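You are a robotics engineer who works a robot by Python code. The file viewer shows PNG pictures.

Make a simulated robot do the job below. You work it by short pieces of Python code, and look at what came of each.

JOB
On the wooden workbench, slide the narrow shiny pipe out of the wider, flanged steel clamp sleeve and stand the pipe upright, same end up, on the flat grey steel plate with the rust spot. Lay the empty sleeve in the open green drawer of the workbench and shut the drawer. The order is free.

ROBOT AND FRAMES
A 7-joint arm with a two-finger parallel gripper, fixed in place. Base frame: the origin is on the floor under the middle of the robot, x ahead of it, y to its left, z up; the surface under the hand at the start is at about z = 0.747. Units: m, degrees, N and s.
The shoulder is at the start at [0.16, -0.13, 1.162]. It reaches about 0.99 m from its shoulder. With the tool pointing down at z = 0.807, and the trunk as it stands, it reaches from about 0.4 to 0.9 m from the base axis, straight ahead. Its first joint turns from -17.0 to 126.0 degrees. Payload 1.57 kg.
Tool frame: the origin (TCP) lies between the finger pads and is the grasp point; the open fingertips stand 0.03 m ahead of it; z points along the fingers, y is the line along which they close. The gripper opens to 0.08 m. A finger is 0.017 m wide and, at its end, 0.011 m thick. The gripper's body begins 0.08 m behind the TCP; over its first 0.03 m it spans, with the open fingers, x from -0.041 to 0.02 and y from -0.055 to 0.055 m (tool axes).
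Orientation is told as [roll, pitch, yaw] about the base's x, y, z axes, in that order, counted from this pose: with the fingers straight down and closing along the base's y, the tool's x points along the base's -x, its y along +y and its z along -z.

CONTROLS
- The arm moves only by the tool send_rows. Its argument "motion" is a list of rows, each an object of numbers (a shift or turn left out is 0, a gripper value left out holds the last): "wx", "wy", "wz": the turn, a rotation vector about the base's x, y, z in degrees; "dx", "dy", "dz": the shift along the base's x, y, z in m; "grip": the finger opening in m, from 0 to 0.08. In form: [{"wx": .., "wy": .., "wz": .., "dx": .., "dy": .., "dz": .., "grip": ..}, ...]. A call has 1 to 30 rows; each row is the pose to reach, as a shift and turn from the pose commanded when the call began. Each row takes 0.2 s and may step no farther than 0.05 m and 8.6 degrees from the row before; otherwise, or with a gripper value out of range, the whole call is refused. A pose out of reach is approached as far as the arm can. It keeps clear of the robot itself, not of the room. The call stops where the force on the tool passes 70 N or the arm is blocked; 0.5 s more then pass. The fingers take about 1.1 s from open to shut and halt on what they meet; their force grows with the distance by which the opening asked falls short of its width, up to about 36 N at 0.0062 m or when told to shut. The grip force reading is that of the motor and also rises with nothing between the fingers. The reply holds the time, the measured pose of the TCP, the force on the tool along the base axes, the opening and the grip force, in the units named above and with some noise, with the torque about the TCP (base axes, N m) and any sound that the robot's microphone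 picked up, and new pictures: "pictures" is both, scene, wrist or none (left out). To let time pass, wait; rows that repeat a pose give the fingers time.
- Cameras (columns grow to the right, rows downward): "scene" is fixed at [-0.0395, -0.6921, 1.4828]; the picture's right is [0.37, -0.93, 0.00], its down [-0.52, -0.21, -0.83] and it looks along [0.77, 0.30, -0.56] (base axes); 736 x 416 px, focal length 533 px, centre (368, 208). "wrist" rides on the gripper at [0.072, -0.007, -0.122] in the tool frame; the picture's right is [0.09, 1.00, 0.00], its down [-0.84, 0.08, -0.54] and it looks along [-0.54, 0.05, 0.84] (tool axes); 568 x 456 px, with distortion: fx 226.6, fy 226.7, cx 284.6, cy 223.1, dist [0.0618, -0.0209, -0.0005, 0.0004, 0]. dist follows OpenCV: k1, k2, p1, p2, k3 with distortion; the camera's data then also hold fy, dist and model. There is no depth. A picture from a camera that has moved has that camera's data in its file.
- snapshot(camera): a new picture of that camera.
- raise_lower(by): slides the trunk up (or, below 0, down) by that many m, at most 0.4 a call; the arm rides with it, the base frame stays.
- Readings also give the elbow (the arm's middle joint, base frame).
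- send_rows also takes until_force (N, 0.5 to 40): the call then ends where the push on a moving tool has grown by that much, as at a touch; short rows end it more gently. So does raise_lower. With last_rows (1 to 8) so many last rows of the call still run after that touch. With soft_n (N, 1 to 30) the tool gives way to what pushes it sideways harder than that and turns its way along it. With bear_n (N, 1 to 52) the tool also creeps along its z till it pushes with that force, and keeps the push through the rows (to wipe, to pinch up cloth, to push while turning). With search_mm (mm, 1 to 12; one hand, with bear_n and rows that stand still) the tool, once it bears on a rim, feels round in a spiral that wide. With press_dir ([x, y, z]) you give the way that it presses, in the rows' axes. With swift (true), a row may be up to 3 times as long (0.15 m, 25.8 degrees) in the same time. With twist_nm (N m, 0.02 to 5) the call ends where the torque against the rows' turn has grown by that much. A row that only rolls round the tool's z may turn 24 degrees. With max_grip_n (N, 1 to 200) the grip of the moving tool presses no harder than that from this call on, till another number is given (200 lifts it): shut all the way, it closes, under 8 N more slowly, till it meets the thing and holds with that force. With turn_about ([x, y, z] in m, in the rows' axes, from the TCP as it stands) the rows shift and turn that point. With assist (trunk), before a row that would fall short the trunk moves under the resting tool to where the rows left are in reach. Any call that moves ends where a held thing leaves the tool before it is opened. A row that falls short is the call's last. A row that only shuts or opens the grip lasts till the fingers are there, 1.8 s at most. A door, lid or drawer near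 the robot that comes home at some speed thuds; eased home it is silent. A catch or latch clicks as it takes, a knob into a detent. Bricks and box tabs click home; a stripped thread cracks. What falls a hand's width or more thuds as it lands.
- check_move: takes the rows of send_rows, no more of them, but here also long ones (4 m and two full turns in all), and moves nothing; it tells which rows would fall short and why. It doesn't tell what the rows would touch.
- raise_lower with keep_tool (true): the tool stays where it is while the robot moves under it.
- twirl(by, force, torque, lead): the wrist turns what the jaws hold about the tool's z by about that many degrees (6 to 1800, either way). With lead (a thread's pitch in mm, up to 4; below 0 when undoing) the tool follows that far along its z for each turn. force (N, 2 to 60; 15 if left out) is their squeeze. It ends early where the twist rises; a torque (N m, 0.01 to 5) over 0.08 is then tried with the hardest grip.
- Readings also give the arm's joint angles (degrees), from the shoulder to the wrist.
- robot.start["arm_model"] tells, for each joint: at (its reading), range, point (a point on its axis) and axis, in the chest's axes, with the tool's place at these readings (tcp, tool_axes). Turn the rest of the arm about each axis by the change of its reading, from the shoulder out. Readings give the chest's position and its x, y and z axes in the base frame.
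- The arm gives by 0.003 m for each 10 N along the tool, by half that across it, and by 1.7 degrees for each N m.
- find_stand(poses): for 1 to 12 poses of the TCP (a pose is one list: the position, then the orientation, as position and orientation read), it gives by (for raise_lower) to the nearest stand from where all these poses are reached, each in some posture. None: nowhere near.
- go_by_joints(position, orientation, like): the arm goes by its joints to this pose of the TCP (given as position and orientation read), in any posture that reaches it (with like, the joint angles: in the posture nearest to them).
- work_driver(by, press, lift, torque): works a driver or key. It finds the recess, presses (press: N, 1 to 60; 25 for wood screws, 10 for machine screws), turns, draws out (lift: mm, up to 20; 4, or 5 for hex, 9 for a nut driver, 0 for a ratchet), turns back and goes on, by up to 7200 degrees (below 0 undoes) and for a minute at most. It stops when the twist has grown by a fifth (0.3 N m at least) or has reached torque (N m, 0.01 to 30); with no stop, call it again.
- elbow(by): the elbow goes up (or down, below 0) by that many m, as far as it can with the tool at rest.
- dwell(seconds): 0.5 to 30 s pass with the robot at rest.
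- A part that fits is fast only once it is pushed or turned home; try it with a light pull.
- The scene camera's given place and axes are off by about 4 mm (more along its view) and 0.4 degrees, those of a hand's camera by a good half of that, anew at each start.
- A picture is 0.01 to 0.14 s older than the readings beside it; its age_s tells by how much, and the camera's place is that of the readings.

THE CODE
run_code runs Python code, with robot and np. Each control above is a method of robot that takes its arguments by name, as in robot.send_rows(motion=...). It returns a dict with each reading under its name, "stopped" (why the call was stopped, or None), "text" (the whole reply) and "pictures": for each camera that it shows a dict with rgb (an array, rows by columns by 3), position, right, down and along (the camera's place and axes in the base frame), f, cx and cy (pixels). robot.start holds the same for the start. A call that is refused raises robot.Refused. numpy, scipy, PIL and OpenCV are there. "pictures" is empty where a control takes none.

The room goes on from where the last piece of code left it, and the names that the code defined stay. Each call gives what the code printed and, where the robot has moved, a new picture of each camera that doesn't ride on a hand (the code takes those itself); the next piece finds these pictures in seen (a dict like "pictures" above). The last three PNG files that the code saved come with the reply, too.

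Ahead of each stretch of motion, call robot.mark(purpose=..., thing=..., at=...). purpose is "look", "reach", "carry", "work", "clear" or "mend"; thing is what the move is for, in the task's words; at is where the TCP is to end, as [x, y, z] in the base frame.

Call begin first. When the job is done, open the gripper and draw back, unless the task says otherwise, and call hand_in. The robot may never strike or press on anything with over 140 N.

Request:
begin()

```text
The code runs in /workdir/runs/start0.
time: 0.0
position: [0.7098, -0.0357, 1.1958]
orientation: [0.0, 0.0, 0.0]
wrist_force: [1.3, -0.3, -0.9]
moment: [0.02, -0.03, -0.03]
gripper_width: 0.0801
gripper_force: 0.1
joint angles: [-11.8, 25.5, -2.8, 85.0, 1.3, 69.6, 8.8]
elbow: [0.3607, -0.0886, 1.5091]
trunk travel left (down, up): [-0.737, 0.053]
chest position: [0.1619, 0.0005, 1.1612]
chest axes: [[1.0, 0.0, -0.0006], [0.0, 1.0, -0.0003], [0.0006, 0.0003, 1.0]]
at 0 s; pictures: scene
```

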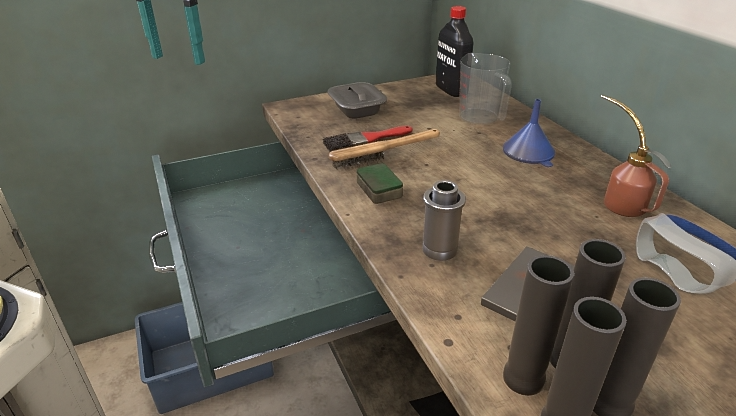

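```python
from PIL import Image
import cv2
print(robot.start.keys())
print(robot.start['arm_model'])
s=robot.snapshot(camera='scene'); w=robot.snapshot(camera='wrist')
print(s['text']); 
S0=s['pictures']['scene']; W0=w['pictures']['wrist']
for p in (S0,W0): print({k:v for k,v in p.items() if k!='rgb'})
def save(p,name,scale=2,crop=None):
    a=p['rgb'] if isinstance(p,dict) else p
    im=Image.fromarray(np.asarray(a,dtype=np.uint8))
    if crop: im=im.crop(crop)
    im=im.resize((int(im.width*scale),int(im.height*scale)),Image.BICUBIC); im.save(name)
save(S0,'s0.png',2); save(W0,'w0.png',2)
```

```text
dict_keys(['stopped', 'text', 'time', 'position', 'orientation', 'wrist_force', 'moment', 'gripper_width', 'gripper_force', 'joint angles', 'elbow', 'trunk travel left (down, up)', 'chest position', 'chest axes', 'pictures', 'arm_model'])
{'at': [-11.75, 25.46, -2.83, 84.97, 1.28, 69.6, 8.76], 'range': [[-15.0, 124.0], [-18.0, 155.0], [-147.0, 147.0], [2.0, 147.0], [-164.0, 164.0], [-115.0, 115.0], [-172.0, 172.0]], 'point': [[-0.0006, -0.1303, -0.0996], [-0.0006, -0.1303, 0.0004], [0.0502, -0.1198, 0.1096], [0.2036, -0.0899, 0.3475], [0.3228, -0.0706, 0.3443], [0.5478, -0.036, 0.2598], [0.5479, -0.036, 0.1898]], 'axis': [[0.0006, 0.0003, -1.0], [-0.2037, 0.979, 0.0002], [0.4204, 0.0873, 0.9031], [-0.1598, 0.9869, -0.021], [0.9266, 0.1426, -0.3479], [-0.1521, 0.9884, 0.0], [0.0007, 0.0001, -1.0]], 'slides': [False, False, False, False, False, False, False], 'tcp': [0.548, -0.036, 0.0348], 'tool_axes': [[-1.0, 0.0002, -0.0007], [0.0002, 1.0, 0.0001], [0.0007, 0.0001, -1.0]]}
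taken
{'position': array([-0.0395, -0.6921,  1.4828]), 'right': array([ 0.3671, -0.9302,  0.    ]), 'down': array([-0.5235, -0.2066, -0.8266]), 'along': array([ 0.7689,  0.3035, -0.5628]), 'f': 533.3, 'cx': 368.0, 'cy': 208.0, 'age_s': 0.07}
{'position': array([ 0.6364, -0.0417,  1.3155]), 'right': array([-9.200e-02,  9.958e-01,  7.000e-04]), 'down': array([0.8376, 0.0769, 0.541 ]), 'along': array([ 0.5387,  0.0504, -0.841 ]), 'f': 226.6, 'cx': 284.6, 'cy': 223.1, 'fy': 226.7, 'dist': array([ 0.0618, -0.0209, -0.0005,  0.0004,  0.    ]), 'model': 'radial', 'age_s': 0.056}
at 0 s; pictures: s0.png, w0.png
```

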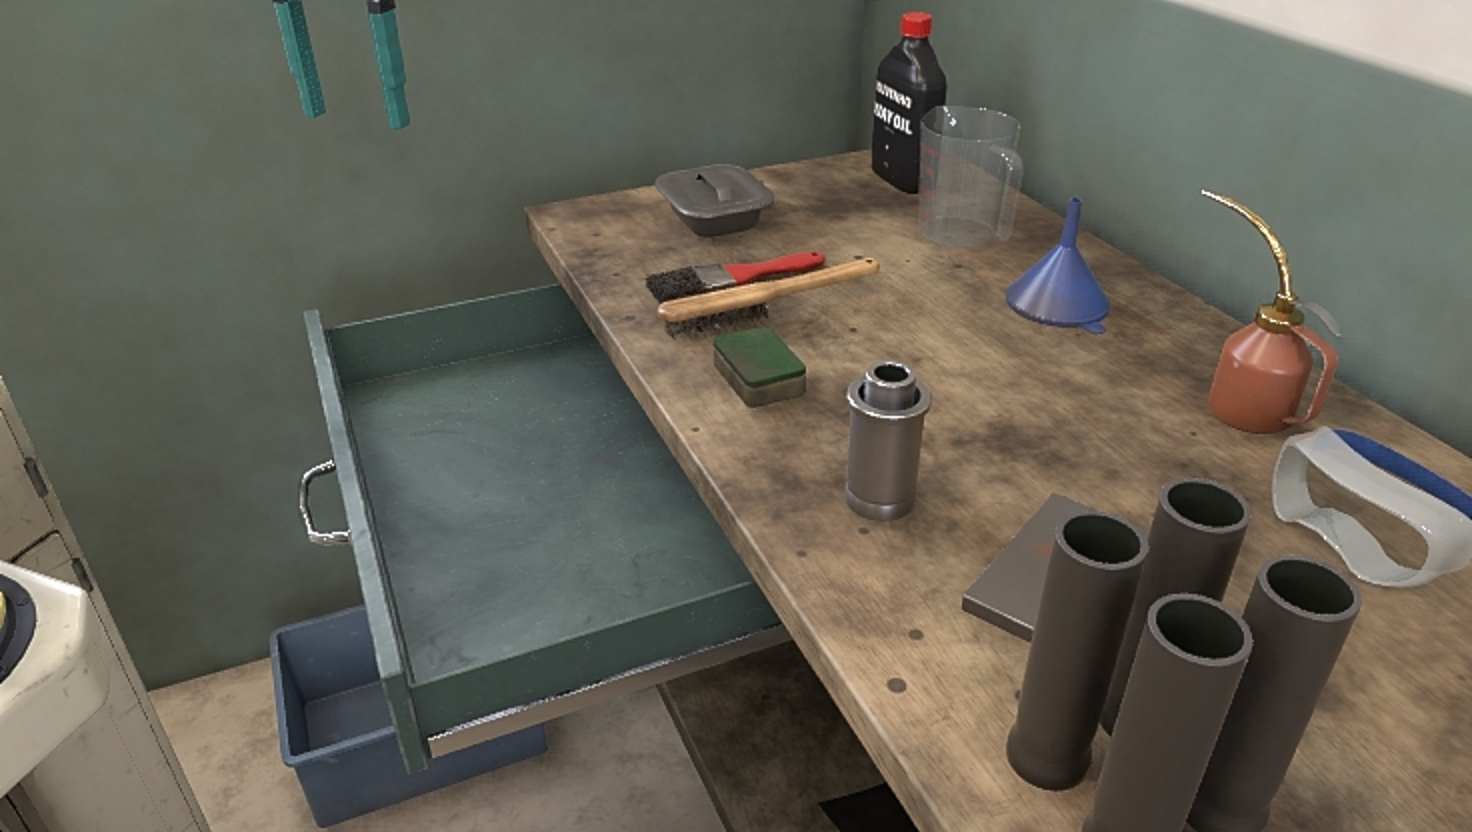

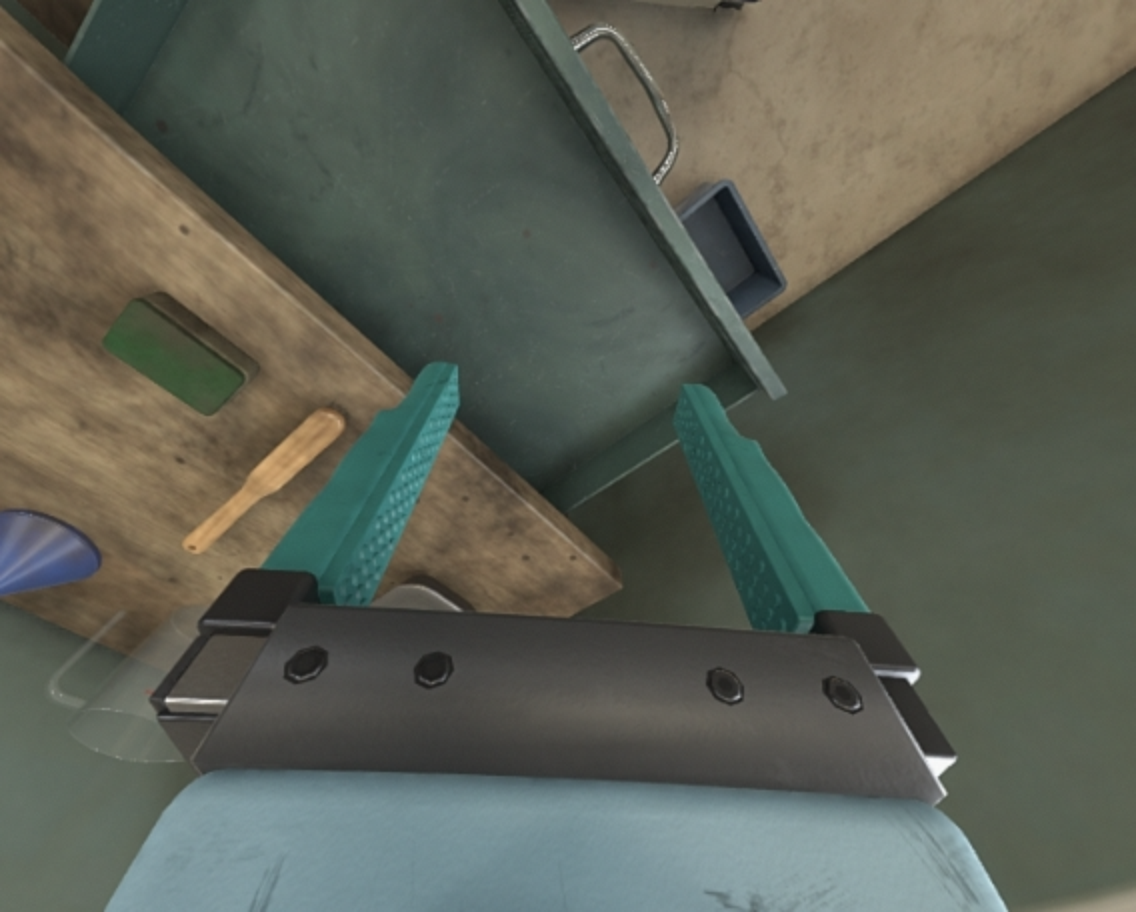

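```python
def ray(p,u,v):
    if 'dist' in p:
        K=np.array([[p['f'],0,p['cx']],[0,p['fy'],p['cy']],[0,0,1]])
        x,y=cv2.undistortPointsIter(np.array([[[u,v]]],float),K,np.array(p['dist']),None,None,(3,100,1e-9))[0,0]
    else:
        x,y=(u-p['cx'])/p['f'],(v-p['cy'])/p['f']
    d=np.array(p['along'])+x*np.array(p['right'])+y*np.array(p['down'])
    return np.array(p['position']),d/np.linalg.norm(d)
def onz(p,u,v,z):
    o,d=ray(p,u,v); return o+d*(z-o[2])/d[2]
def proj(p,X):
    X=np.atleast_2d(X)-np.array(p['position'])
    z=X@np.array(p['along']); x=X@np.array(p['right'])/z; y=X@np.array(p['down'])/z
    if 'dist' in p:
        k1,k2,p1,p2,k3=p['dist']; r=x*x+y*y; k=1+k1*r+k2*r*r+k3*r**3
        x,y=x*k+2*p1*x*y+p2*(r+2*x*x), y*k+p1*(r+2*y*y)+2*p2*x*y
    return np.stack([p['f']*x+p['cx'],p.get('fy',p['f'])*y+p['cy']],1)
def tri(*obs):
    A=np.zeros((3,3));b=np.zeros(3);rs=[]
    for p,u,v in obs:
        o,d=ray(p,u,v);M=np.eye(3)-np.outer(d,d);A+=M;b+=M@o;rs.append((o,M))
    X=np.linalg.solve(A,b); return X,[float(np.linalg.norm(M@(X-o))) for o,M in rs]
np.set_printoptions(precision=4,suppress=True)
for n,a,b in [('bench corner',(527,208),(622,586)),('knot',(695,429),(184,229)),('front top far',(312,311),(778,396)),('brush hole',(868,262),(192,546)),('handle a',(333,464),(657,180)),('handle b',(349,538),(574,42))]:
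    print(n,tri((S0,a[0]/2,a[1]/2),(W0,b[0]/2,b[1]/2)))
save(S0,'a.png',8,(400,165,500,275)); save(S0,'b.png',5,(460,220,700,416)); save(S0,'c.png',4,(120,130,420,410))
```

```text
bench corner (array([1.1246, 0.0753, 0.8967]), [0.0010867053264096123, 0.0010867053264097231])
knot (array([ 0.7238, -0.3483,  0.8981]), [0.0003495510815286916, 0.00034955108152870146])
front top far (array([0.8438, 0.2139, 0.853 ]), [0.0016054901702215478, 0.0016054901702217583])
brush hole (array([ 1.0485, -0.4248,  0.9393]), [0.0012719216639707884, 0.001271921663971077])
handle a (array([0.6542, 0.0462, 0.7967]), [3.310351354900475e-05, 3.3103513548846404e-05])
handle b (array([ 0.5637, -0.0445,  0.7938]), [0.0006177703919753738, 0.0006177703919753488])
at 0 s; pictures: a.png, b.png, c.png
```

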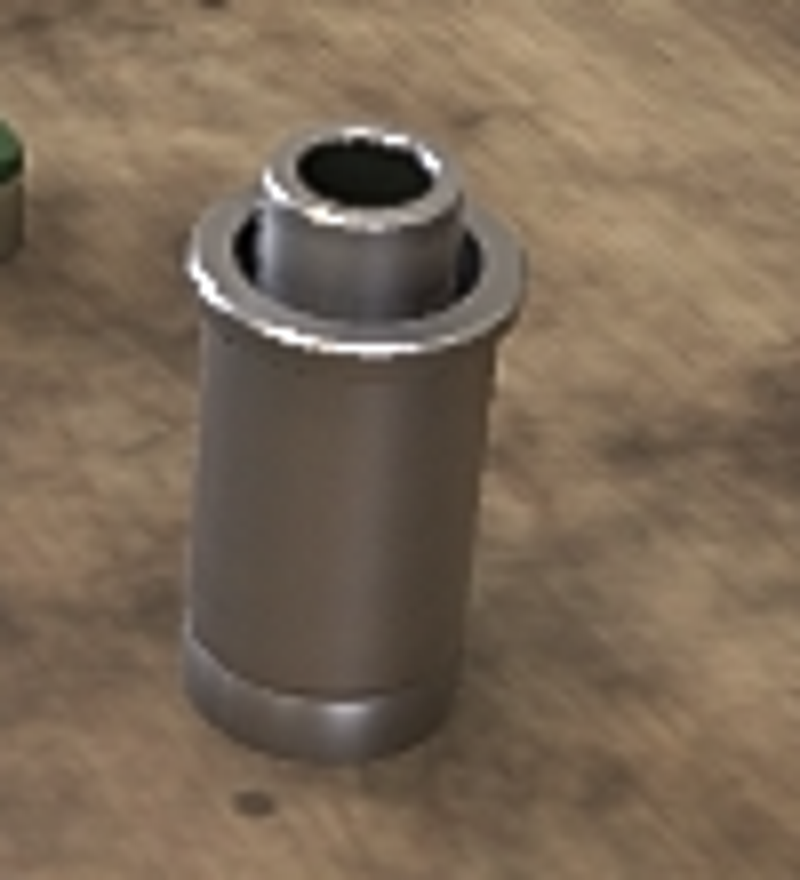

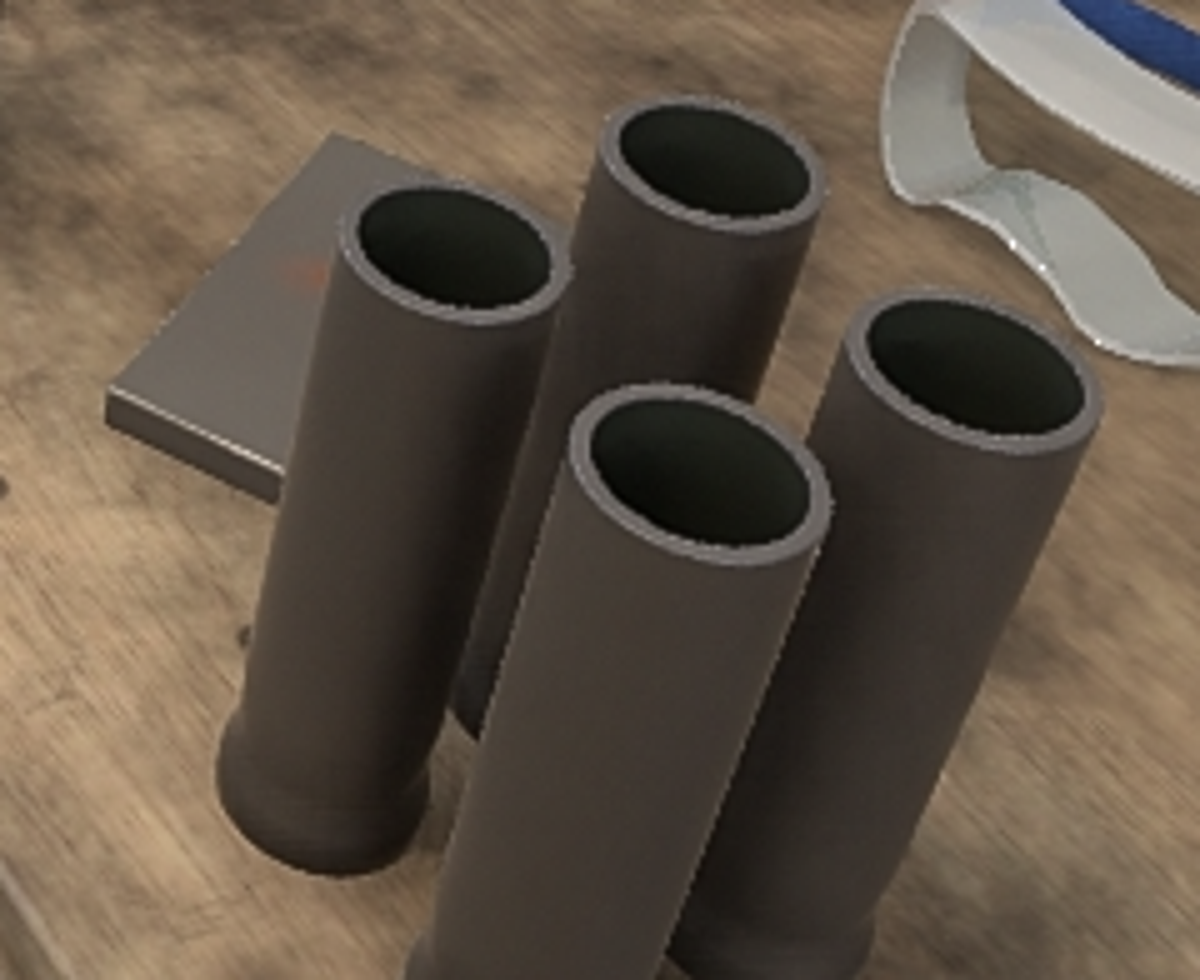

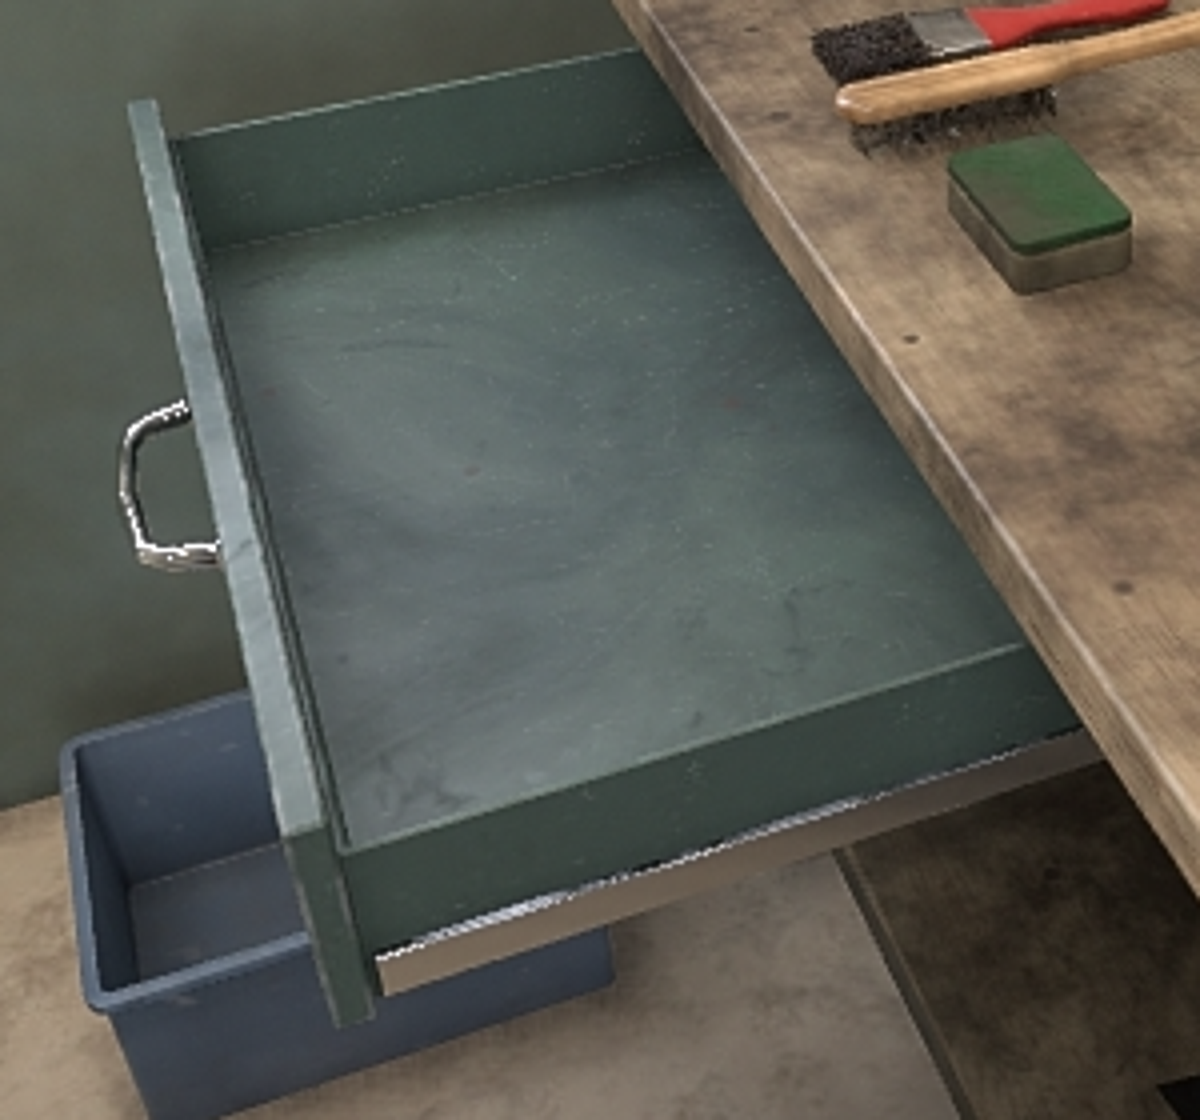

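```python
from scipy.optimize import least_squares
ZB=0.898
A=lambda x,y:(400+x/8-0.5,165+y/8-0.5)
B=lambda x,y:(460+x/5-0.5,220+y/5-0.5)
C=lambda x,y:(120+x/4-0.5,130+y/4-0.5)
def circ(p,pts,z):
    P=np.array([onz(p,*q,z)[:2] for q in pts])
    r=least_squares(lambda c:np.linalg.norm(P-c[:2],axis=1)-c[2],[*P.mean(0),0.03]); return r.x,np.abs(r.fun).max()
base=[A(*q) for q in [(186,690),(215,730),(265,754),(330,763),(400,748),(445,715),(459,680)]]
print('base',circ(S0,base,ZB))
fl=[A(*q) for q in [(188,260),(215,205),(225,318),(300,347),(380,354),(460,338),(515,300),(528,260),(500,212)]]
pt=[A(*q) for q in [(263,175),(290,138),(360,122),(430,138),(463,180),(430,216),(360,228),(295,212)]]
for z in np.arange(0.99,1.07,0.01): print(round(z,3),circ(S0,fl,z),circ(S0,pt,z))
print('plate',onz(S0,*B(107,424),ZB),[onz(S0,*B(*q),ZB+0.012) for q in [(107,387),(333,133),(283,472),(440,178),(310,272)]])
print('tube base',circ(S0,[B(*q) for q in [(217,770),(235,830),(285,866),(340,877),(400,855),(428,800)]],ZB))
for z in [1.08,1.1,1.12,1.14]:
    print(z,[onz(S0,*B(*q),z)[:2] for q in [(455,248),(714,163),(975,367),(700,472)]],np.linalg.norm(onz(S0,*B(340,235),z)-onz(S0,*B(572,265),z)))
print('edge',[onz(S0,*q,ZB) for q in [(527/2,208/2),C(640,10),C(1190,810),(940/2,830/2)]])
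print('front',[onz(S0,*C(*q),0.853) for q in [(128,102),(155,100),(283,838),(325,824)]])
print('floor',[onz(S0,*C(*q),0.747) for q in [(210,250),(700,150)]])
for z in [.82,.83,.84]:print('side',[onz(S0,*C(*q),z) for q in [(178,140),(635,50),(345,850),(1020,645)]])
```

```text
base (array([ 0.6873, -0.5391,  0.0303]), np.float64(0.0007228648524766346))
0.99 (array([ 0.7126, -0.5337,  0.0362]), np.float64(0.0015789269570352996)) (array([ 0.7457, -0.5265,  0.0218]), np.float64(0.0009568847957577009))
1.0 (array([ 0.6973, -0.5369,  0.0354]), np.float64(0.0015468870403269955)) (array([ 0.7298, -0.5298,  0.0214]), np.float64(0.0009374674933017094))
1.01 (array([ 0.6821, -0.5402,  0.0347]), np.float64(0.0015148471245030812)) (array([ 0.7139, -0.5332,  0.0209]), np.float64(0.0009180501909117275))
1.02 (array([ 0.6668, -0.5434,  0.034 ]), np.float64(0.0014828072075142723)) (array([ 0.6979, -0.5365,  0.0205]), np.float64(0.000898632888511941))
1.03 (array([ 0.6515, -0.5466,  0.0332]), np.float64(0.0014507672910605493)) (array([ 0.682 , -0.5399,  0.02  ]), np.float64(0.0008792155861578888))
1.04 (array([ 0.6363, -0.5498,  0.0325]), np.float64(0.0014187273747762533)) (array([ 0.6661, -0.5433,  0.0196]), np.float64(0.00085979828372508))
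1.05 (array([ 0.621 , -0.553 ,  0.0318]), np.float64(0.0013866874580913957)) (array([ 0.6501, -0.5466,  0.0192]), np.float64(0.0008403809812591104))
1.06 (array([ 0.6057, -0.5562,  0.031 ]), np.float64(0.001354647541968925)) (array([ 0.6342, -0.55  ,  0.0187]), np.float64(0.0008209636788958918))
1.07 (array([ 0.5905, -0.5594,  0.0303]), np.float64(0.0013226076251346836)) (array([ 0.6183, -0.5534,  0.0183]), np.float64(0.0008015463764684608))
plate [ 0.5782 -0.6352  0.898 ] [array([ 0.5813, -0.6331,  0.91  ]), array([ 0.7345, -0.6801,  0.91  ]), array([ 0.5648, -0.6888,  0.91  ]), array([ 0.7229, -0.7172,  0.91  ]), array([ 0.6581, -0.6833,  0.91  ])]
tube base (array([ 0.4631, -0.7155,  0.0274]), np.float64(0.0012767775183921415))
1.08 [array([ 0.4718, -0.7157]), array([ 0.5265, -0.7701]), array([ 0.4726, -0.825 ]), array([ 0.4172, -0.7704])] 0.051369076111427506
1.1 [array([ 0.4464, -0.7145]), array([ 0.4984, -0.7663]), array([ 0.4471, -0.8184]), array([ 0.3946, -0.7665])] 0.048818476503114355
1.12 [array([ 0.421 , -0.7133]), array([ 0.4703, -0.7624]), array([ 0.4217, -0.8118]), array([ 0.3719, -0.7626])] 0.04626787689480115
1.14 [array([ 0.3956, -0.7122]), array([ 0.4422, -0.7585]), array([ 0.3963, -0.8052]), array([ 0.3492, -0.7587])] 0.04371727728648805
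edge [array([1.1241, 0.0739, 0.898 ]), array([ 0.9889, -0.0517,  0.898 ]), array([ 0.4879, -0.5604,  0.898 ]), array([ 0.3814, -0.6621,  0.898 ])]
front [array([0.8409, 0.2273, 0.853 ]), array([0.8491, 0.2136, 0.853 ]), array([ 0.3864, -0.2293,  0.853 ]), array([ 0.3983, -0.24  ,  0.853 ])]
floor [array([0.8491, 0.199 , 0.747 ]), array([ 1.0785, -0.0324,  0.747 ])]
side [array([0.8585, 0.2126, 0.82  ]), array([1.0715, 0.0068, 0.82  ]), array([ 0.4127, -0.2322,  0.82  ]), array([ 0.6243, -0.4426,  0.82  ])]
side [array([0.845, 0.199, 0.83 ]), array([ 1.0547, -0.0037,  0.83  ]), array([ 0.4059, -0.2392,  0.83  ]), array([ 0.6143, -0.4464,  0.83  ])]
side [array([0.8314, 0.1853, 0.84  ]), array([ 1.038 , -0.0142,  0.84  ]), array([ 0.3991, -0.2461,  0.84  ]), array([ 0.6043, -0.4502,  0.84  ])]
at 0 s; pictures: none, as the robot has not moved
```

```python
from scipy.spatial.transform import Rotation as Rot, Slerp
from scipy.interpolate import PchipInterpolator
R0=np.diag([-1.,1,-1])
def ori(yaw,tilt=0): # tilt>0: fingers lean ahead along yaw direction
    return Rot.from_euler('z',yaw,degrees=True)*Rot.from_euler('y',-tilt,degrees=True)
cmd={'p':np.array(robot.start['position'],float),'R':Rot.identity()}
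def plan(wps,v=0.2,w=35,start=None,nmin=3,blend=0.04):
    p0,Q0=start or (cmd['p'],cmd['R'])
    P=np.array([p0]+[np.array(a,float) for a,_ in wps]); Q=Rot.concatenate([Q0]+[b for _,b in wps])
    d=[max(np.linalg.norm(P[i+1]-P[i])/v,np.degrees((Q[i+1]*Q[i].inv()).magnitude())/w,1e-3) for i in range(len(wps))]
    T=np.r_[0,np.cumsum(d)]
    tt=np.linspace(0,T[-1],801)
    X=np.stack([np.interp(tt,T,P[:,k]) for k in range(3)],1)-p0
    RV=(Slerp(T,Q)(np.clip(tt,0,T[-1]))*Q0.inv()).as_rotvec(degrees=True)
    Y=np.c_[X,RV]
    h=int(min(200,blend/v/T[-1]*800))
    if len(wps)>1 and h>0:
        Z=np.r_[2*Y[0]-Y[h:0:-1],Y,2*Y[-1]-Y[-2:-h-2:-1]]
        Y=np.stack([np.convolve(Z[:,k],np.ones(2*h+1)/(2*h+1),'valid') for k in range(6)],1)
    ta=min(0.6,T[-1]); n=max(nmin,int(np.ceil((T[-1]+ta)/0.2)))
    s=np.linspace(0,1,1001); a=ta/(T[-1]+ta); vel=np.minimum(1,np.minimum(s,1-s)/a); c=np.cumsum(vel); c=(c-c[0])/(c[-1]-c[0])
    q=np.interp(np.arange(1,n+1)/n,s,c)*T[-1]
    Yr=np.stack([np.interp(q,tt,Y[:,k]) for k in range(6)],1)
    return [dict(zip(['dx','dy','dz','wx','wy','wz'],map(float,r))) for r in Yr]
def go(wps,v=0.2,w=35,grip=None,blend=0.04,**kw):
    rows=plan(wps,v,w,blend=blend)
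    if grip is not None:
        g,f=grip if isinstance(grip,tuple) else (grip,0)
        for r in rows[int(f*len(rows)):]: r['grip']=g
    r=robot.send_rows(motion=rows,**kw)
    if r['stopped']:
        cmd['p']=np.array(r['position'],float); cmd['R']=Rot.from_euler('xyz',r['orientation'],degrees=True)
    else:
        cmd['p']=np.array(wps[-1][0],float); cmd['R']=wps[-1][1]
    print(len(rows),'rows');print(r['text']); return r
def eul(R): return list(map(float,R.as_euler('xyz',degrees=True)))
poses=[[0.687,-0.539,1.04]+eul(ori(-45)),[0.687,-0.539,1.18]+eul(ori(-45)),[0.645,-0.71,1.05]+eul(ori(-45)),[0.687,-0.539,0.955]+eul(ori(-45,55)),[0.63,-0.2,0.78]+eul(ori(-45,-35)),[0.55,0.06,0.81]+eul(ori(-45,35)),[0.78,-0.17,0.81]+eul(ori(-45,35))]
print(robot.find_stand(poses=poses)['text'])
for p in poses: print(p,robot.find_stand(poses=[p])['text'])
wp=[([0.687,-0.539,1.125],ori(-45))]
print(robot.check_move(motion=plan(wp))['text'])
```

```text
by: None
[0.687, -0.539, 1.04, 0.0, 0.0, -45.00000000000001] by: 0.0
[0.687, -0.539, 1.18, 0.0, 0.0, -45.00000000000001] by: 0.0
[0.645, -0.71, 1.05, 0.0, 0.0, -45.00000000000001] by: None
[0.687, -0.539, 0.955, -3.1805546814635168e-15, -54.99999999999999, -45.000000000000014] by: 0.0
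[0.63, -0.2, 0.78, 0.0, 34.999999999999986, -45.00000000000001] by: 0.0
[0.55, 0.06, 0.81, 0.0, -34.99999999999999, -45.00000000000001] by: 0.0
[0.78, -0.17, 0.81, 0.0, -34.99999999999999, -45.00000000000001] by: 0.0
every row is in reach
at 0 s; pictures: scene
```

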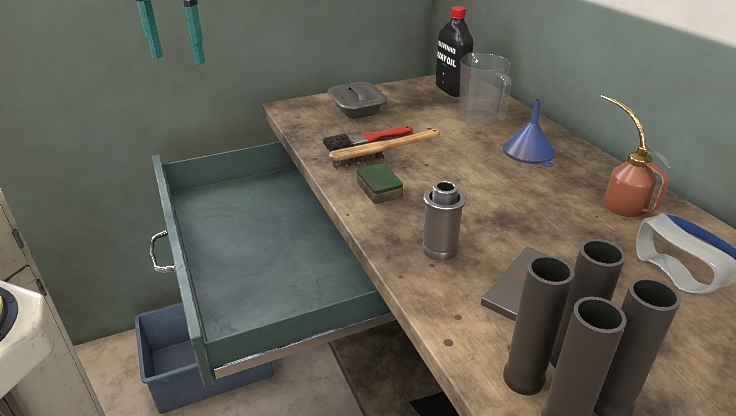

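```python
def chk(wps):
    rows=[dict(zip(['dx','dy','dz','wx','wy','wz'],map(float,np.r_[np.array(a)-cmd['p'],(b*cmd['R'].inv()).as_rotvec(degrees=True)]))) for a,b in wps]
    return robot.check_move(motion=rows)['text']
AM=robot.start['arm_model']; CH=np.array(robot.start['chest position'])
def fk(q,ch=None):
    ch=CH if ch is None else ch
    R=np.eye(3);t=np.zeros(3);pts=[]
    for i in range(7):
        p=np.array(AM['point'][i]);a=np.array(AM['axis'][i]);pts.append(R@p+t+ch)
        Ri=Rot.from_rotvec(a*np.radians(q[i]-AM['at'][i])).as_matrix()
        t=t+R@(p-Ri@p);R=R@Ri
    return R@np.array(AM['tcp'])+t+ch,Rot.from_matrix(R),np.array(pts)
lo,hi=np.array(AM['range']).T
def ik(p,Q,q0,ch=None):
    def f(q):
        x,R,_=fk(q,ch);return np.r_[(x-p)*1000,(R*Q.inv()).as_rotvec(degrees=True)*4,(q-q0)*0.03]
    r=least_squares(f,np.clip(q0,lo+.1,hi-.1),bounds=(lo,hi));return r.x,np.linalg.norm(r.fun[:6])
for t in [10,15,20,25,30]:
    wps=[([0.687,-0.539,1.125],ori(-45,t)),([0.687,-0.539,1.04],ori(-45,t)),([0.687,-0.539,1.19],ori(-45,t)),([0.645,-0.71,1.17],ori(-45,t)),([0.645,-0.71,1.05],ori(-45,t))]
    print(t,chk(wps))
    q=np.array(AM['at'])
    for a,b in wps:
        q,e=ik(np.array(a),b,q);print('  ',q.round(0),round(e,1),fk(q)[2][[3,5]].round(2).tolist())
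```

```text
10 every row is in reach
   [ 29.  40. -15.  74.  10.  57.   1.] 0.0 [[0.41, -0.28, 1.45], [0.66, -0.51, 1.35]]
   [ 29.  45. -14.  79.  11.  47.  -0.] 0.0 [[0.43, -0.29, 1.42], [0.66, -0.51, 1.26]]
   [ 29.  37. -15.  68.   9.  66.   2.] 0.0 [[0.4, -0.27, 1.46], [0.66, -0.51, 1.41]]
   [ 47.  57. -13.  32.  12.  81.  -9.] 0.1 [[0.4, -0.4, 1.35], [0.62, -0.68, 1.39]]
   [ 46.  59. -12.  49.  13.  63. -11.] 0.0 [[0.41, -0.4, 1.34], [0.62, -0.68, 1.27]]
15 every row is in reach
   [ 27.  37. -16.  80.  10.  50.   1.] 0.0 [[0.4, -0.27, 1.46], [0.65, -0.5, 1.34]]
   [ 28.  42. -14.  85.  12.  39.  -1.] 0.0 [[0.42, -0.28, 1.43], [0.65, -0.5, 1.26]]
   [ 28.  34. -16.  74.   9.  58.   2.] 0.0 [[0.39, -0.26, 1.47], [0.65, -0.5, 1.41]]
   [ 46.  52. -13.  45.  13.  70. -10.] 0.0 [[0.39, -0.38, 1.38], [0.6, -0.67, 1.39]]
   [ 45.  55. -12.  57.  14.  54. -13.] 0.0 [[0.4, -0.39, 1.36], [0.6, -0.67, 1.27]]
20 every row is in reach
   [ 27.  35. -16.  85.  10.  42.   1.] 0.0 [[0.39, -0.26, 1.47], [0.63, -0.48, 1.34]]
   [ 28.  41. -14.  89.  12.  32.  -1.] 0.0 [[0.41, -0.27, 1.44], [0.63, -0.48, 1.25]]
   [ 26.  32. -16.  79.   8.  50.   2.] 0.0 [[0.37, -0.25, 1.48], [0.63, -0.48, 1.4]]
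   [ 45.  47. -13.  54.  13.  60. -12.] 0.0 [[0.38, -0.36, 1.41], [0.59, -0.66, 1.38]]
   [ 45.  52. -11.  64.  15.  45. -14.] 0.0 [[0.4, -0.38, 1.38], [0.59, -0.66, 1.26]]
25 every row is in reach
   [ 26.  33. -16.  89.   9.  34.   1.] 0.0 [[0.38, -0.25, 1.48], [0.62, -0.47, 1.33]]
   [ 28.  39. -13.  94.  11.  24.  -0.] 0.0 [[0.41, -0.27, 1.45], [0.62, -0.47, 1.24]]
   [ 26.  29. -16.  84.   7.  43.   2.] 0.0 [[0.36, -0.24, 1.49], [0.62, -0.47, 1.39]]
   [ 45.  44. -11.  61.  14.  51. -13.] 0.0 [[0.37, -0.35, 1.43], [0.58, -0.64, 1.37]]
   [ 46.  49.  -9.  70.  15.  36. -16.] 0.0 [[0.39, -0.37, 1.39], [0.58, -0.64, 1.25]]
30 every row is in reach
   [ 25.  31. -16.  94.   9.  26.   2.] 0.0 [[0.37, -0.24, 1.49], [0.61, -0.46, 1.32]]
   [ 28.  38. -12.  98.  10.  16.   1.] 0.0 [[0.4, -0.27, 1.46], [0.61, -0.46, 1.23]]
   [ 25.  27. -16.  89.   6.  35.   3.] 0.0 [[0.35, -0.23, 1.5], [0.61, -0.46, 1.38]]
   [ 46.  41.  -9.  68.  13.  42. -14.] 0.0 [[0.36, -0.35, 1.44], [0.57, -0.63, 1.36]]
   [ 48.  47.  -6.  76.  15.  28. -17.] 0.0 [[0.38, -0.37, 1.41], [0.57, -0.63, 1.24]]
at 0 s; pictures: scene
```

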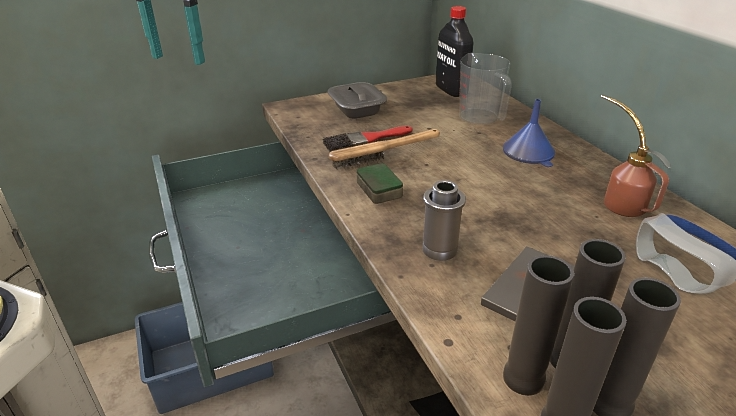

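```python
U=np.array([1,-1,0])/2**.5
robot.mark(purpose='reach',thing='narrow shiny pipe',at=[0.683,-0.535,1.042])
r=go([([0.683,-0.535,1.115],ori(-45,15))],v=0.21,pictures='both')
W1=r['pictures']['wrist'];S1=r['pictures']['scene']
save(W1,'w1.png',2.5)
```

```text
16 rows
time: 4.2
position: [0.6832, -0.5354, 1.1153]
orientation: [-0.2, -14.9, -44.9]
wrist_force: [-0.4, 0.1, 0.3]
moment: [0.01, -0.01, 0.02]
gripper_width: 0.0801
gripper_force: 0.0
joint angles: [30.9, 36.4, -9.8, 81.5, 5.2, 47.6, 3.9]
elbow: [0.3877, -0.2742, 1.4647]
joints allow a turn about the tool's z of: [200.0, -210.0]
trunk travel left (down, up): [-0.737, 0.053]
chest position: [0.1604, 0.0009, 1.1602]
chest axes: [[1.0, -0.0001, -0.0005], [0.0001, 1.0, 0.0002], [0.0005, -0.0002, 1.0]]
at 4 s; pictures: scene, w1.png
```

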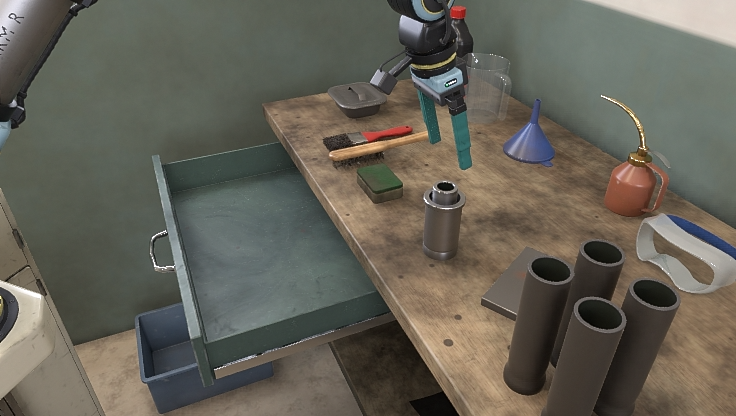

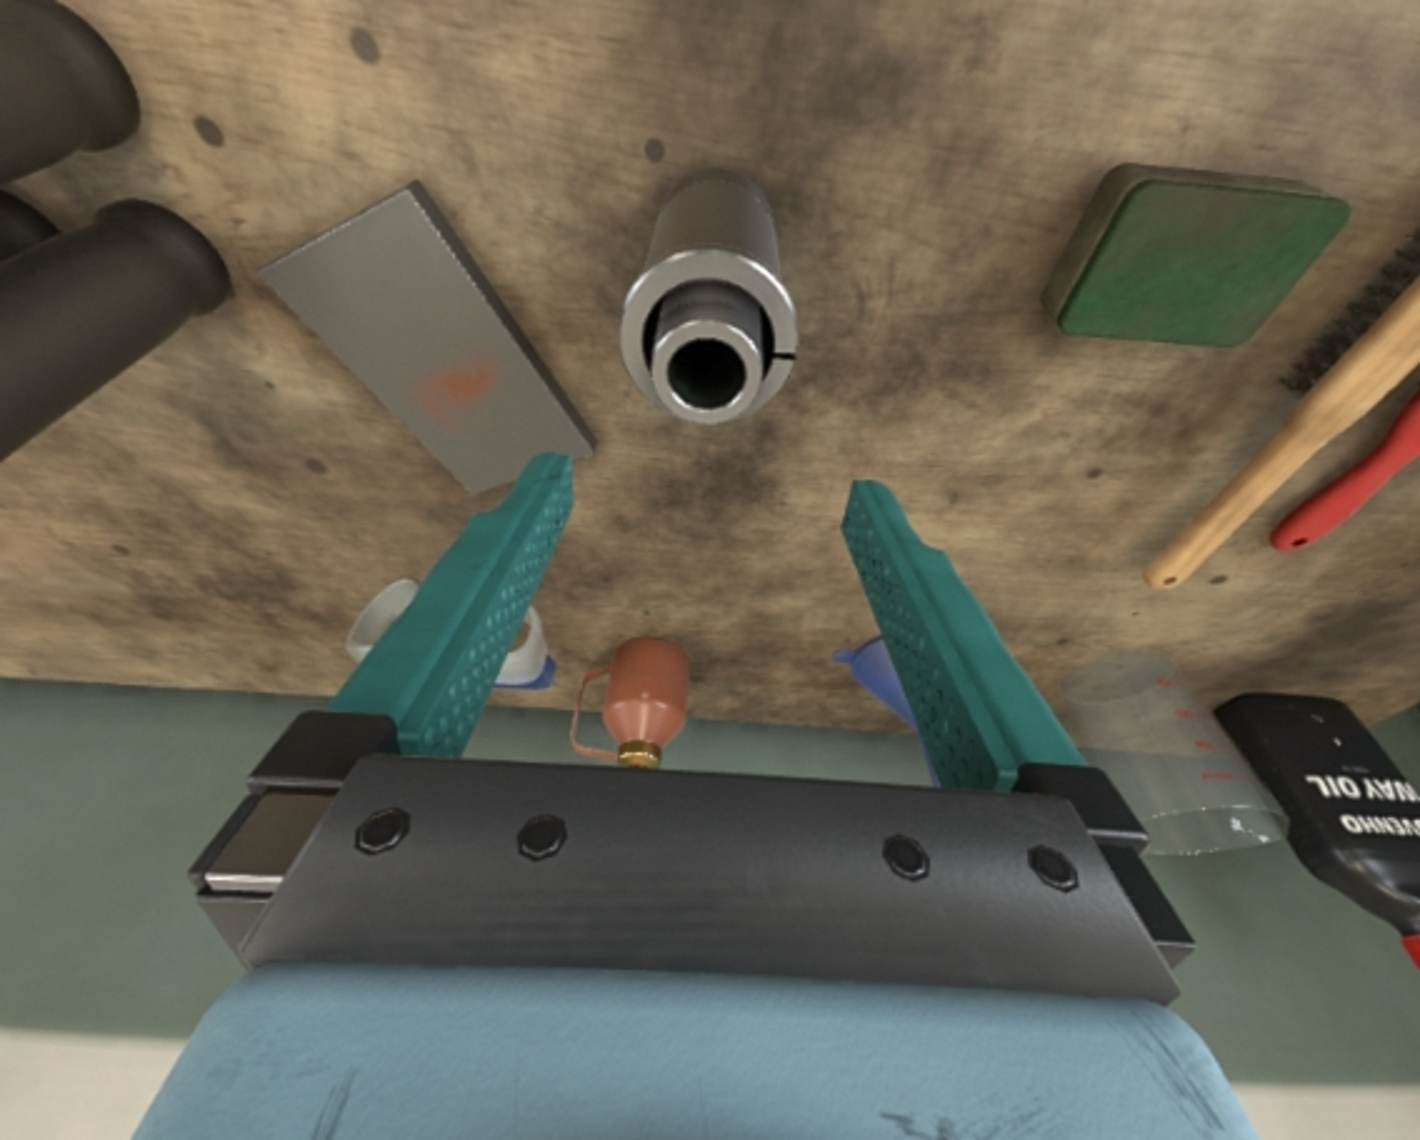

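```python
def avg(cam,n=5):
    ps=[robot.snapshot(camera=cam)['pictures'][cam] for _ in range(n)]
    p=dict(ps[0]);p['rgb']=np.mean([q['rgb'] for q in ps],0).round().astype(np.uint8)
    for k in ['position','right','down','along']:p[k]=np.mean([q[k] for q in ps],0)
    return p
W1=avg('wrist',3);S1=avg('scene',3)
D=lambda x,y:(x/2.5-.5,y/2.5-.5); E=lambda x,y:(x/2-.5,y/2-.5)
for n,a,b in [('pipe top',A(363,173),D(707,372)),('knot',A(254,802),D(654,150)),('knot2',E(916,634),D(364,45)),('plate c1',B(107,387),D(408,188)),('plate c1 low',B(107,424),D(417,179)),('plate c2',B(333,133),D(592,453))]:
    print(n,tri((S0,*a),(W1,*b)))
save(W1,'a.png',9,(235,60,335,180)); save(S1,'b.png',5,(360,50,510,270))
```

```text
pipe top (array([ 0.6822, -0.5399,  1.0302]), [9.073740523935642e-05, 9.073740523916314e-05])
knot (array([ 0.6382, -0.5394,  0.9004]), [0.000656130600260219, 0.0006561306002602803])
knot2 (array([ 0.5391, -0.6082,  0.8989]), [0.0002817870618455178, 0.00028178706184546194])
plate c1 (array([ 0.5772, -0.6337,  0.9139]), [0.0001861622632048002, 0.0001861622632049882])
plate c1 low (array([ 0.5767, -0.6353,  0.8993]), [0.00010163742752359422, 0.00010163742752358697])
plate c2 (array([ 0.7264, -0.6801,  0.9157]), [0.00029530101497319156, 0.0002953010149733602])
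at 4 s; pictures: a.png, b.png
```

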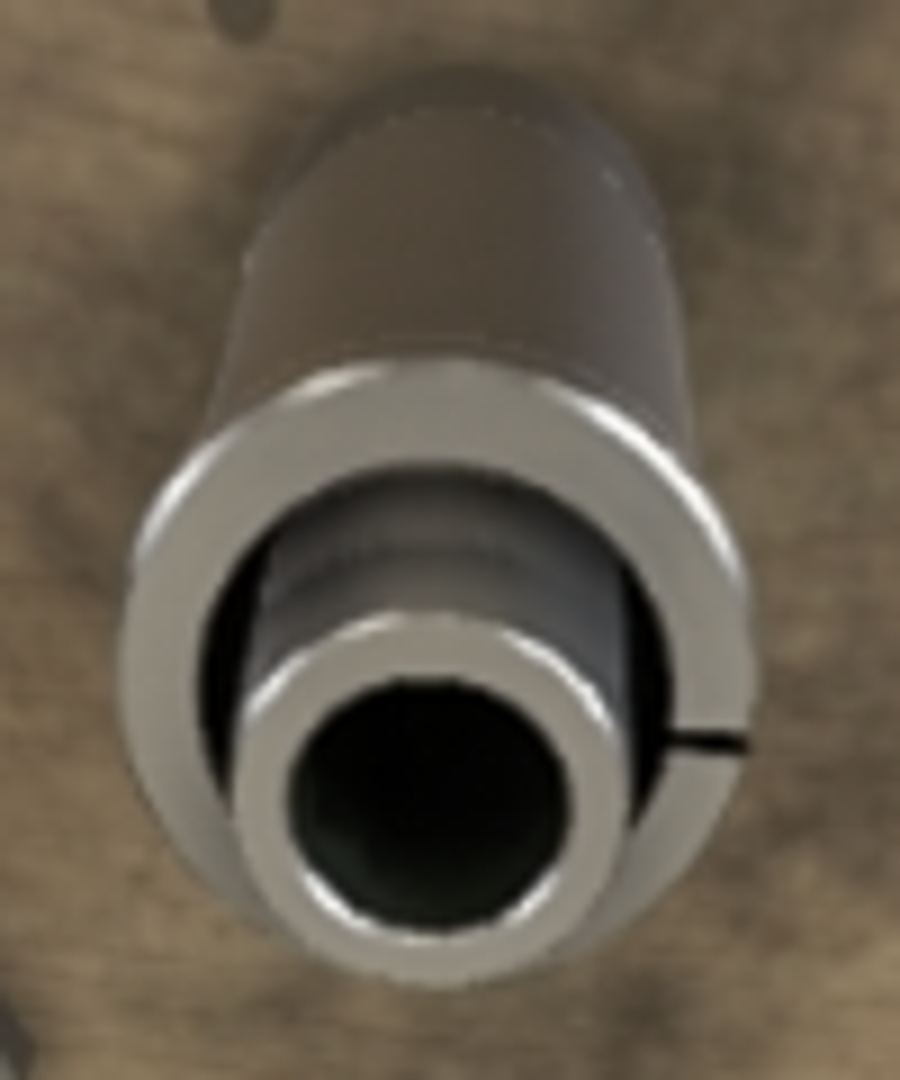

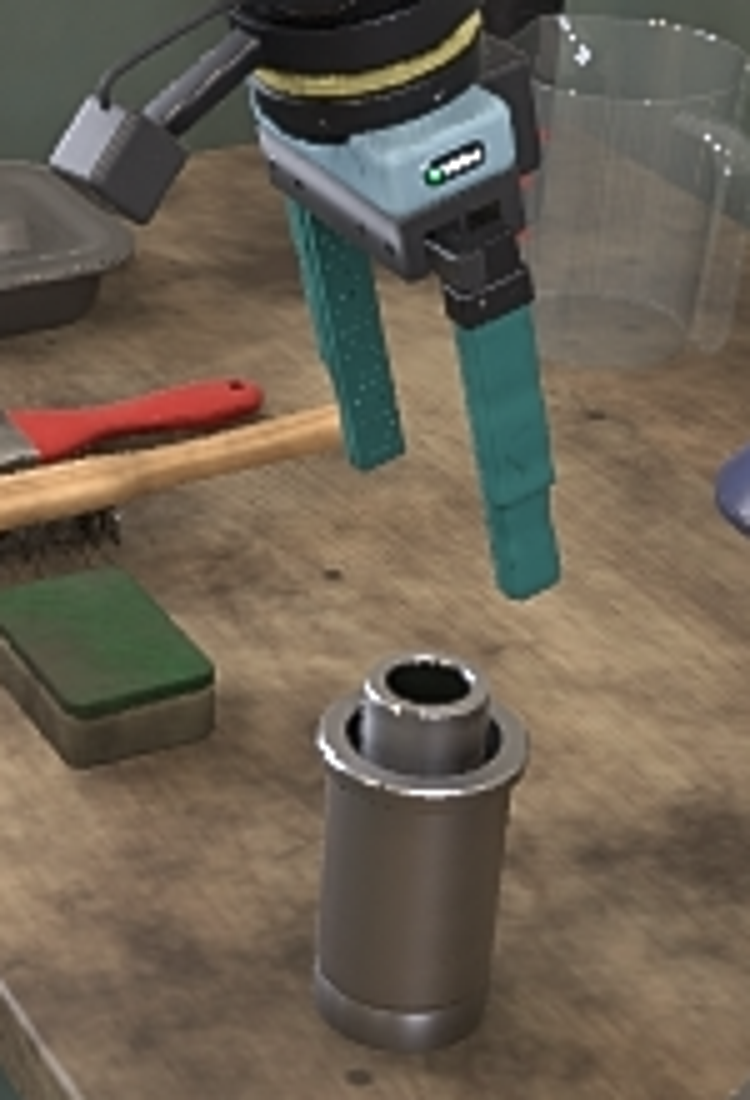

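```python
F=lambda x,y:(235+x/9-.5,60+y/9-.5)
wfl=[F(*q) for q in [(120,670),(135,560),(200,455),(300,385),(435,358),(580,390),(690,480),(745,590),(757,680),(725,820),(640,915),(150,795),(230,900)]]
wfi=[F(*q) for q in [(197,690),(235,570),(320,495),(435,462),(560,505),(645,600),(673,700),(650,800),(215,775)]]
wpt=[F(*q) for q in [(232,800),(290,665),(430,612),(570,668),(632,810),(570,940),(435,990),(290,935)]]
for z in [1.006,1.008,1.01,1.012]: print(z,circ(W1,wfl,z)[0],circ(W1,wfi,z)[0],circ(S0,fl,z)[0])
for z in [1.028,1.03,1.032]: print(z,circ(W1,wpt,z)[0],circ(S0,pt,z)[0])
PL=np.array([onz(W1,*D(*q),0.9145) for q in [(408,188),(258,272),(472,494),(592,453)]]);print(PL,PL.mean(0))
def tool(r): return np.array(r['position']),Rot.from_euler('xyz',r['orientation'],degrees=True).as_matrix()@R0
p,R=tool(r)
tips=np.array([p+R@np.array([x,y,0.03]) for x in(-.0085,.0085) for y in (-.051,-.04,.04,.051)])
def over(pic,X,name,scale,crop):
    im=np.array(Image.fromarray(pic['rgb']).crop(crop).resize((int((crop[2]-crop[0])*scale),int((crop[3]-crop[1])*scale)),Image.BICUBIC))
    for u,v in proj(pic,X): cv2.circle(im,(int((u+.5-crop[0])*scale),int((v+.5-crop[1])*scale)),2,(255,0,0),-1)
    Image.fromarray(im).save(name)
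over(S1,tips,'a.png',10,(410,110,490,190)); over(W1,tips,'b.png',6,(190,160,390,250))
```

```text
1.006 [ 0.6847 -0.542   0.0337] [ 0.6853 -0.543   0.0252] [ 0.6882 -0.5389  0.035 ]
1.008 [ 0.684  -0.5413  0.0334] [ 0.6846 -0.5423  0.0249] [ 0.6851 -0.5395  0.0349]
1.01 [ 0.6832 -0.5406  0.0331] [ 0.6838 -0.5416  0.0247] [ 0.6821 -0.5402  0.0347]
1.012 [ 0.6825 -0.5399  0.0327] [ 0.683  -0.5409  0.0245] [ 0.679  -0.5408  0.0346]
1.028 [ 0.6846 -0.542   0.02  ] [ 0.6852 -0.5392  0.0201]
1.03 [ 0.6838 -0.5412  0.0198] [ 0.682  -0.5399  0.02  ]
1.032 [ 0.6829 -0.5404  0.0196] [ 0.6788 -0.5406  0.0199]
[[ 0.5774 -0.6335  0.9145]
 [ 0.5491 -0.7273  0.9145]
 [ 0.6983 -0.7737  0.9145]
 [ 0.7267 -0.6807  0.9145]] [ 0.6379 -0.7038  0.9145]
at 4 s; pictures: a.png, b.png
```

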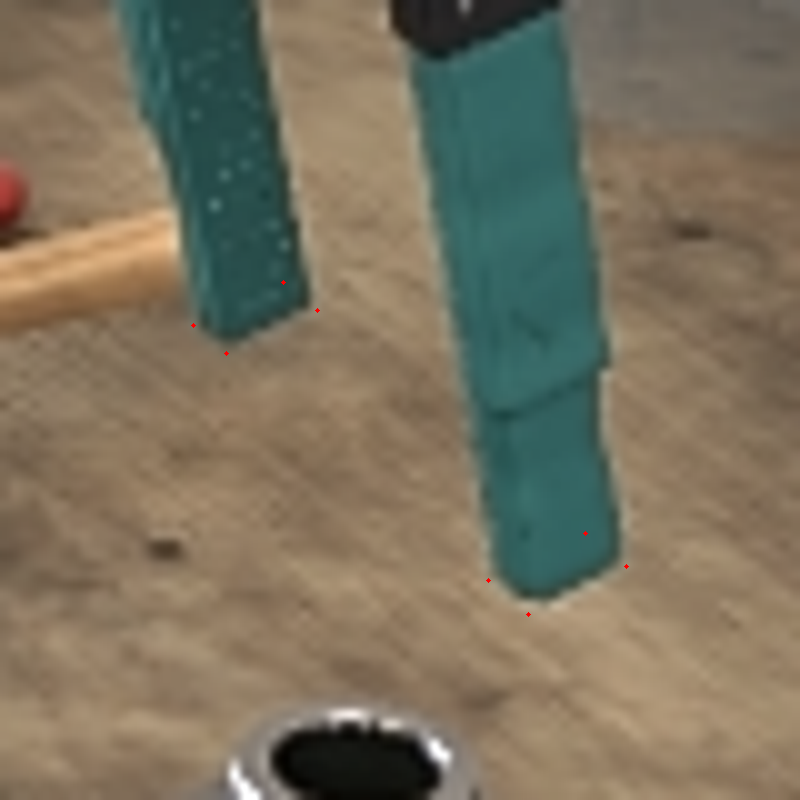

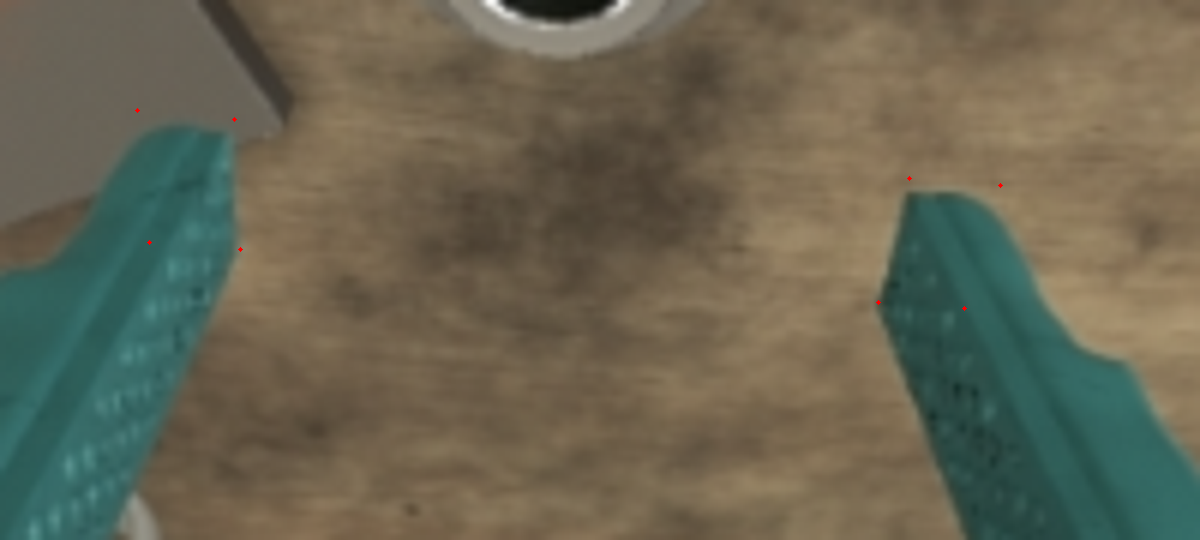

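```python
G=np.array([0.6795,-0.537,1.043])
robot.mark(purpose='reach',thing='narrow shiny pipe',at=G.tolist())
r=go([(G,ori(-45,15))],v=0.09,grip=0.06)
if not r['stopped'] and abs(r['wrist_force'][2])<4:
    r=robot.send_rows(motion=[{'grip':0.0}],pictures='both');print(r['text'])
    save(r['pictures']['wrist'],'a.png',4,(170,80,400,300)); save(r['pictures']['scene'],'b.png',7,(390,140,500,270))
```

```text
8 rows
time: 6.4
position: [0.6786, -0.5362, 1.0432]
orientation: [-0.2, -14.9, -44.9]
wrist_force: [0.1, 0.2, -0.1]
moment: [0.01, 0.03, -0.03]
gripper_width: 0.0604
gripper_force: 0.0
joint angles: [31.6, 40.6, -8.8, 86.4, 5.9, 38.6, 3.2]
elbow: [0.4059, -0.2861, 1.4413]
joints allow a turn about the tool's z of: [200.0, -220.0]
trunk travel left (down, up): [-0.737, 0.053]
chest position: [0.1604, 0.0009, 1.1602]
chest axes: [[1.0, 0.0, -0.0006], [0.0, 1.0, 0.0003], [0.0006, -0.0003, 1.0]]
time: 7.2
position: [0.6784, -0.5365, 1.0435]
orientation: [-0.2, -14.8, -44.9]
wrist_force: [-1.1, 0.2, 2.4]
mean force: [-0.38, -0.04, 0.87]
moment: [0.05, 0.04, 0.0]
gripper_width: 0.0382
gripper_force: 35.9
joint angles: [31.6, 40.7, -8.8, 86.2, 5.9, 38.8, 3.2]
elbow: [0.4059, -0.2861, 1.4413]
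joints allow a turn about the tool's z of: [200.0, -220.0]
trunk travel left (down, up): [-0.737, 0.053]
chest position: [0.1603, 0.001, 1.1603]
chest axes: [[1.0, 0.0, -0.0005], [0.0, 1.0, 0.0002], [0.0005, -0.0002, 1.0]]
at 7 s; pictures: scene, a.png, b.png
```

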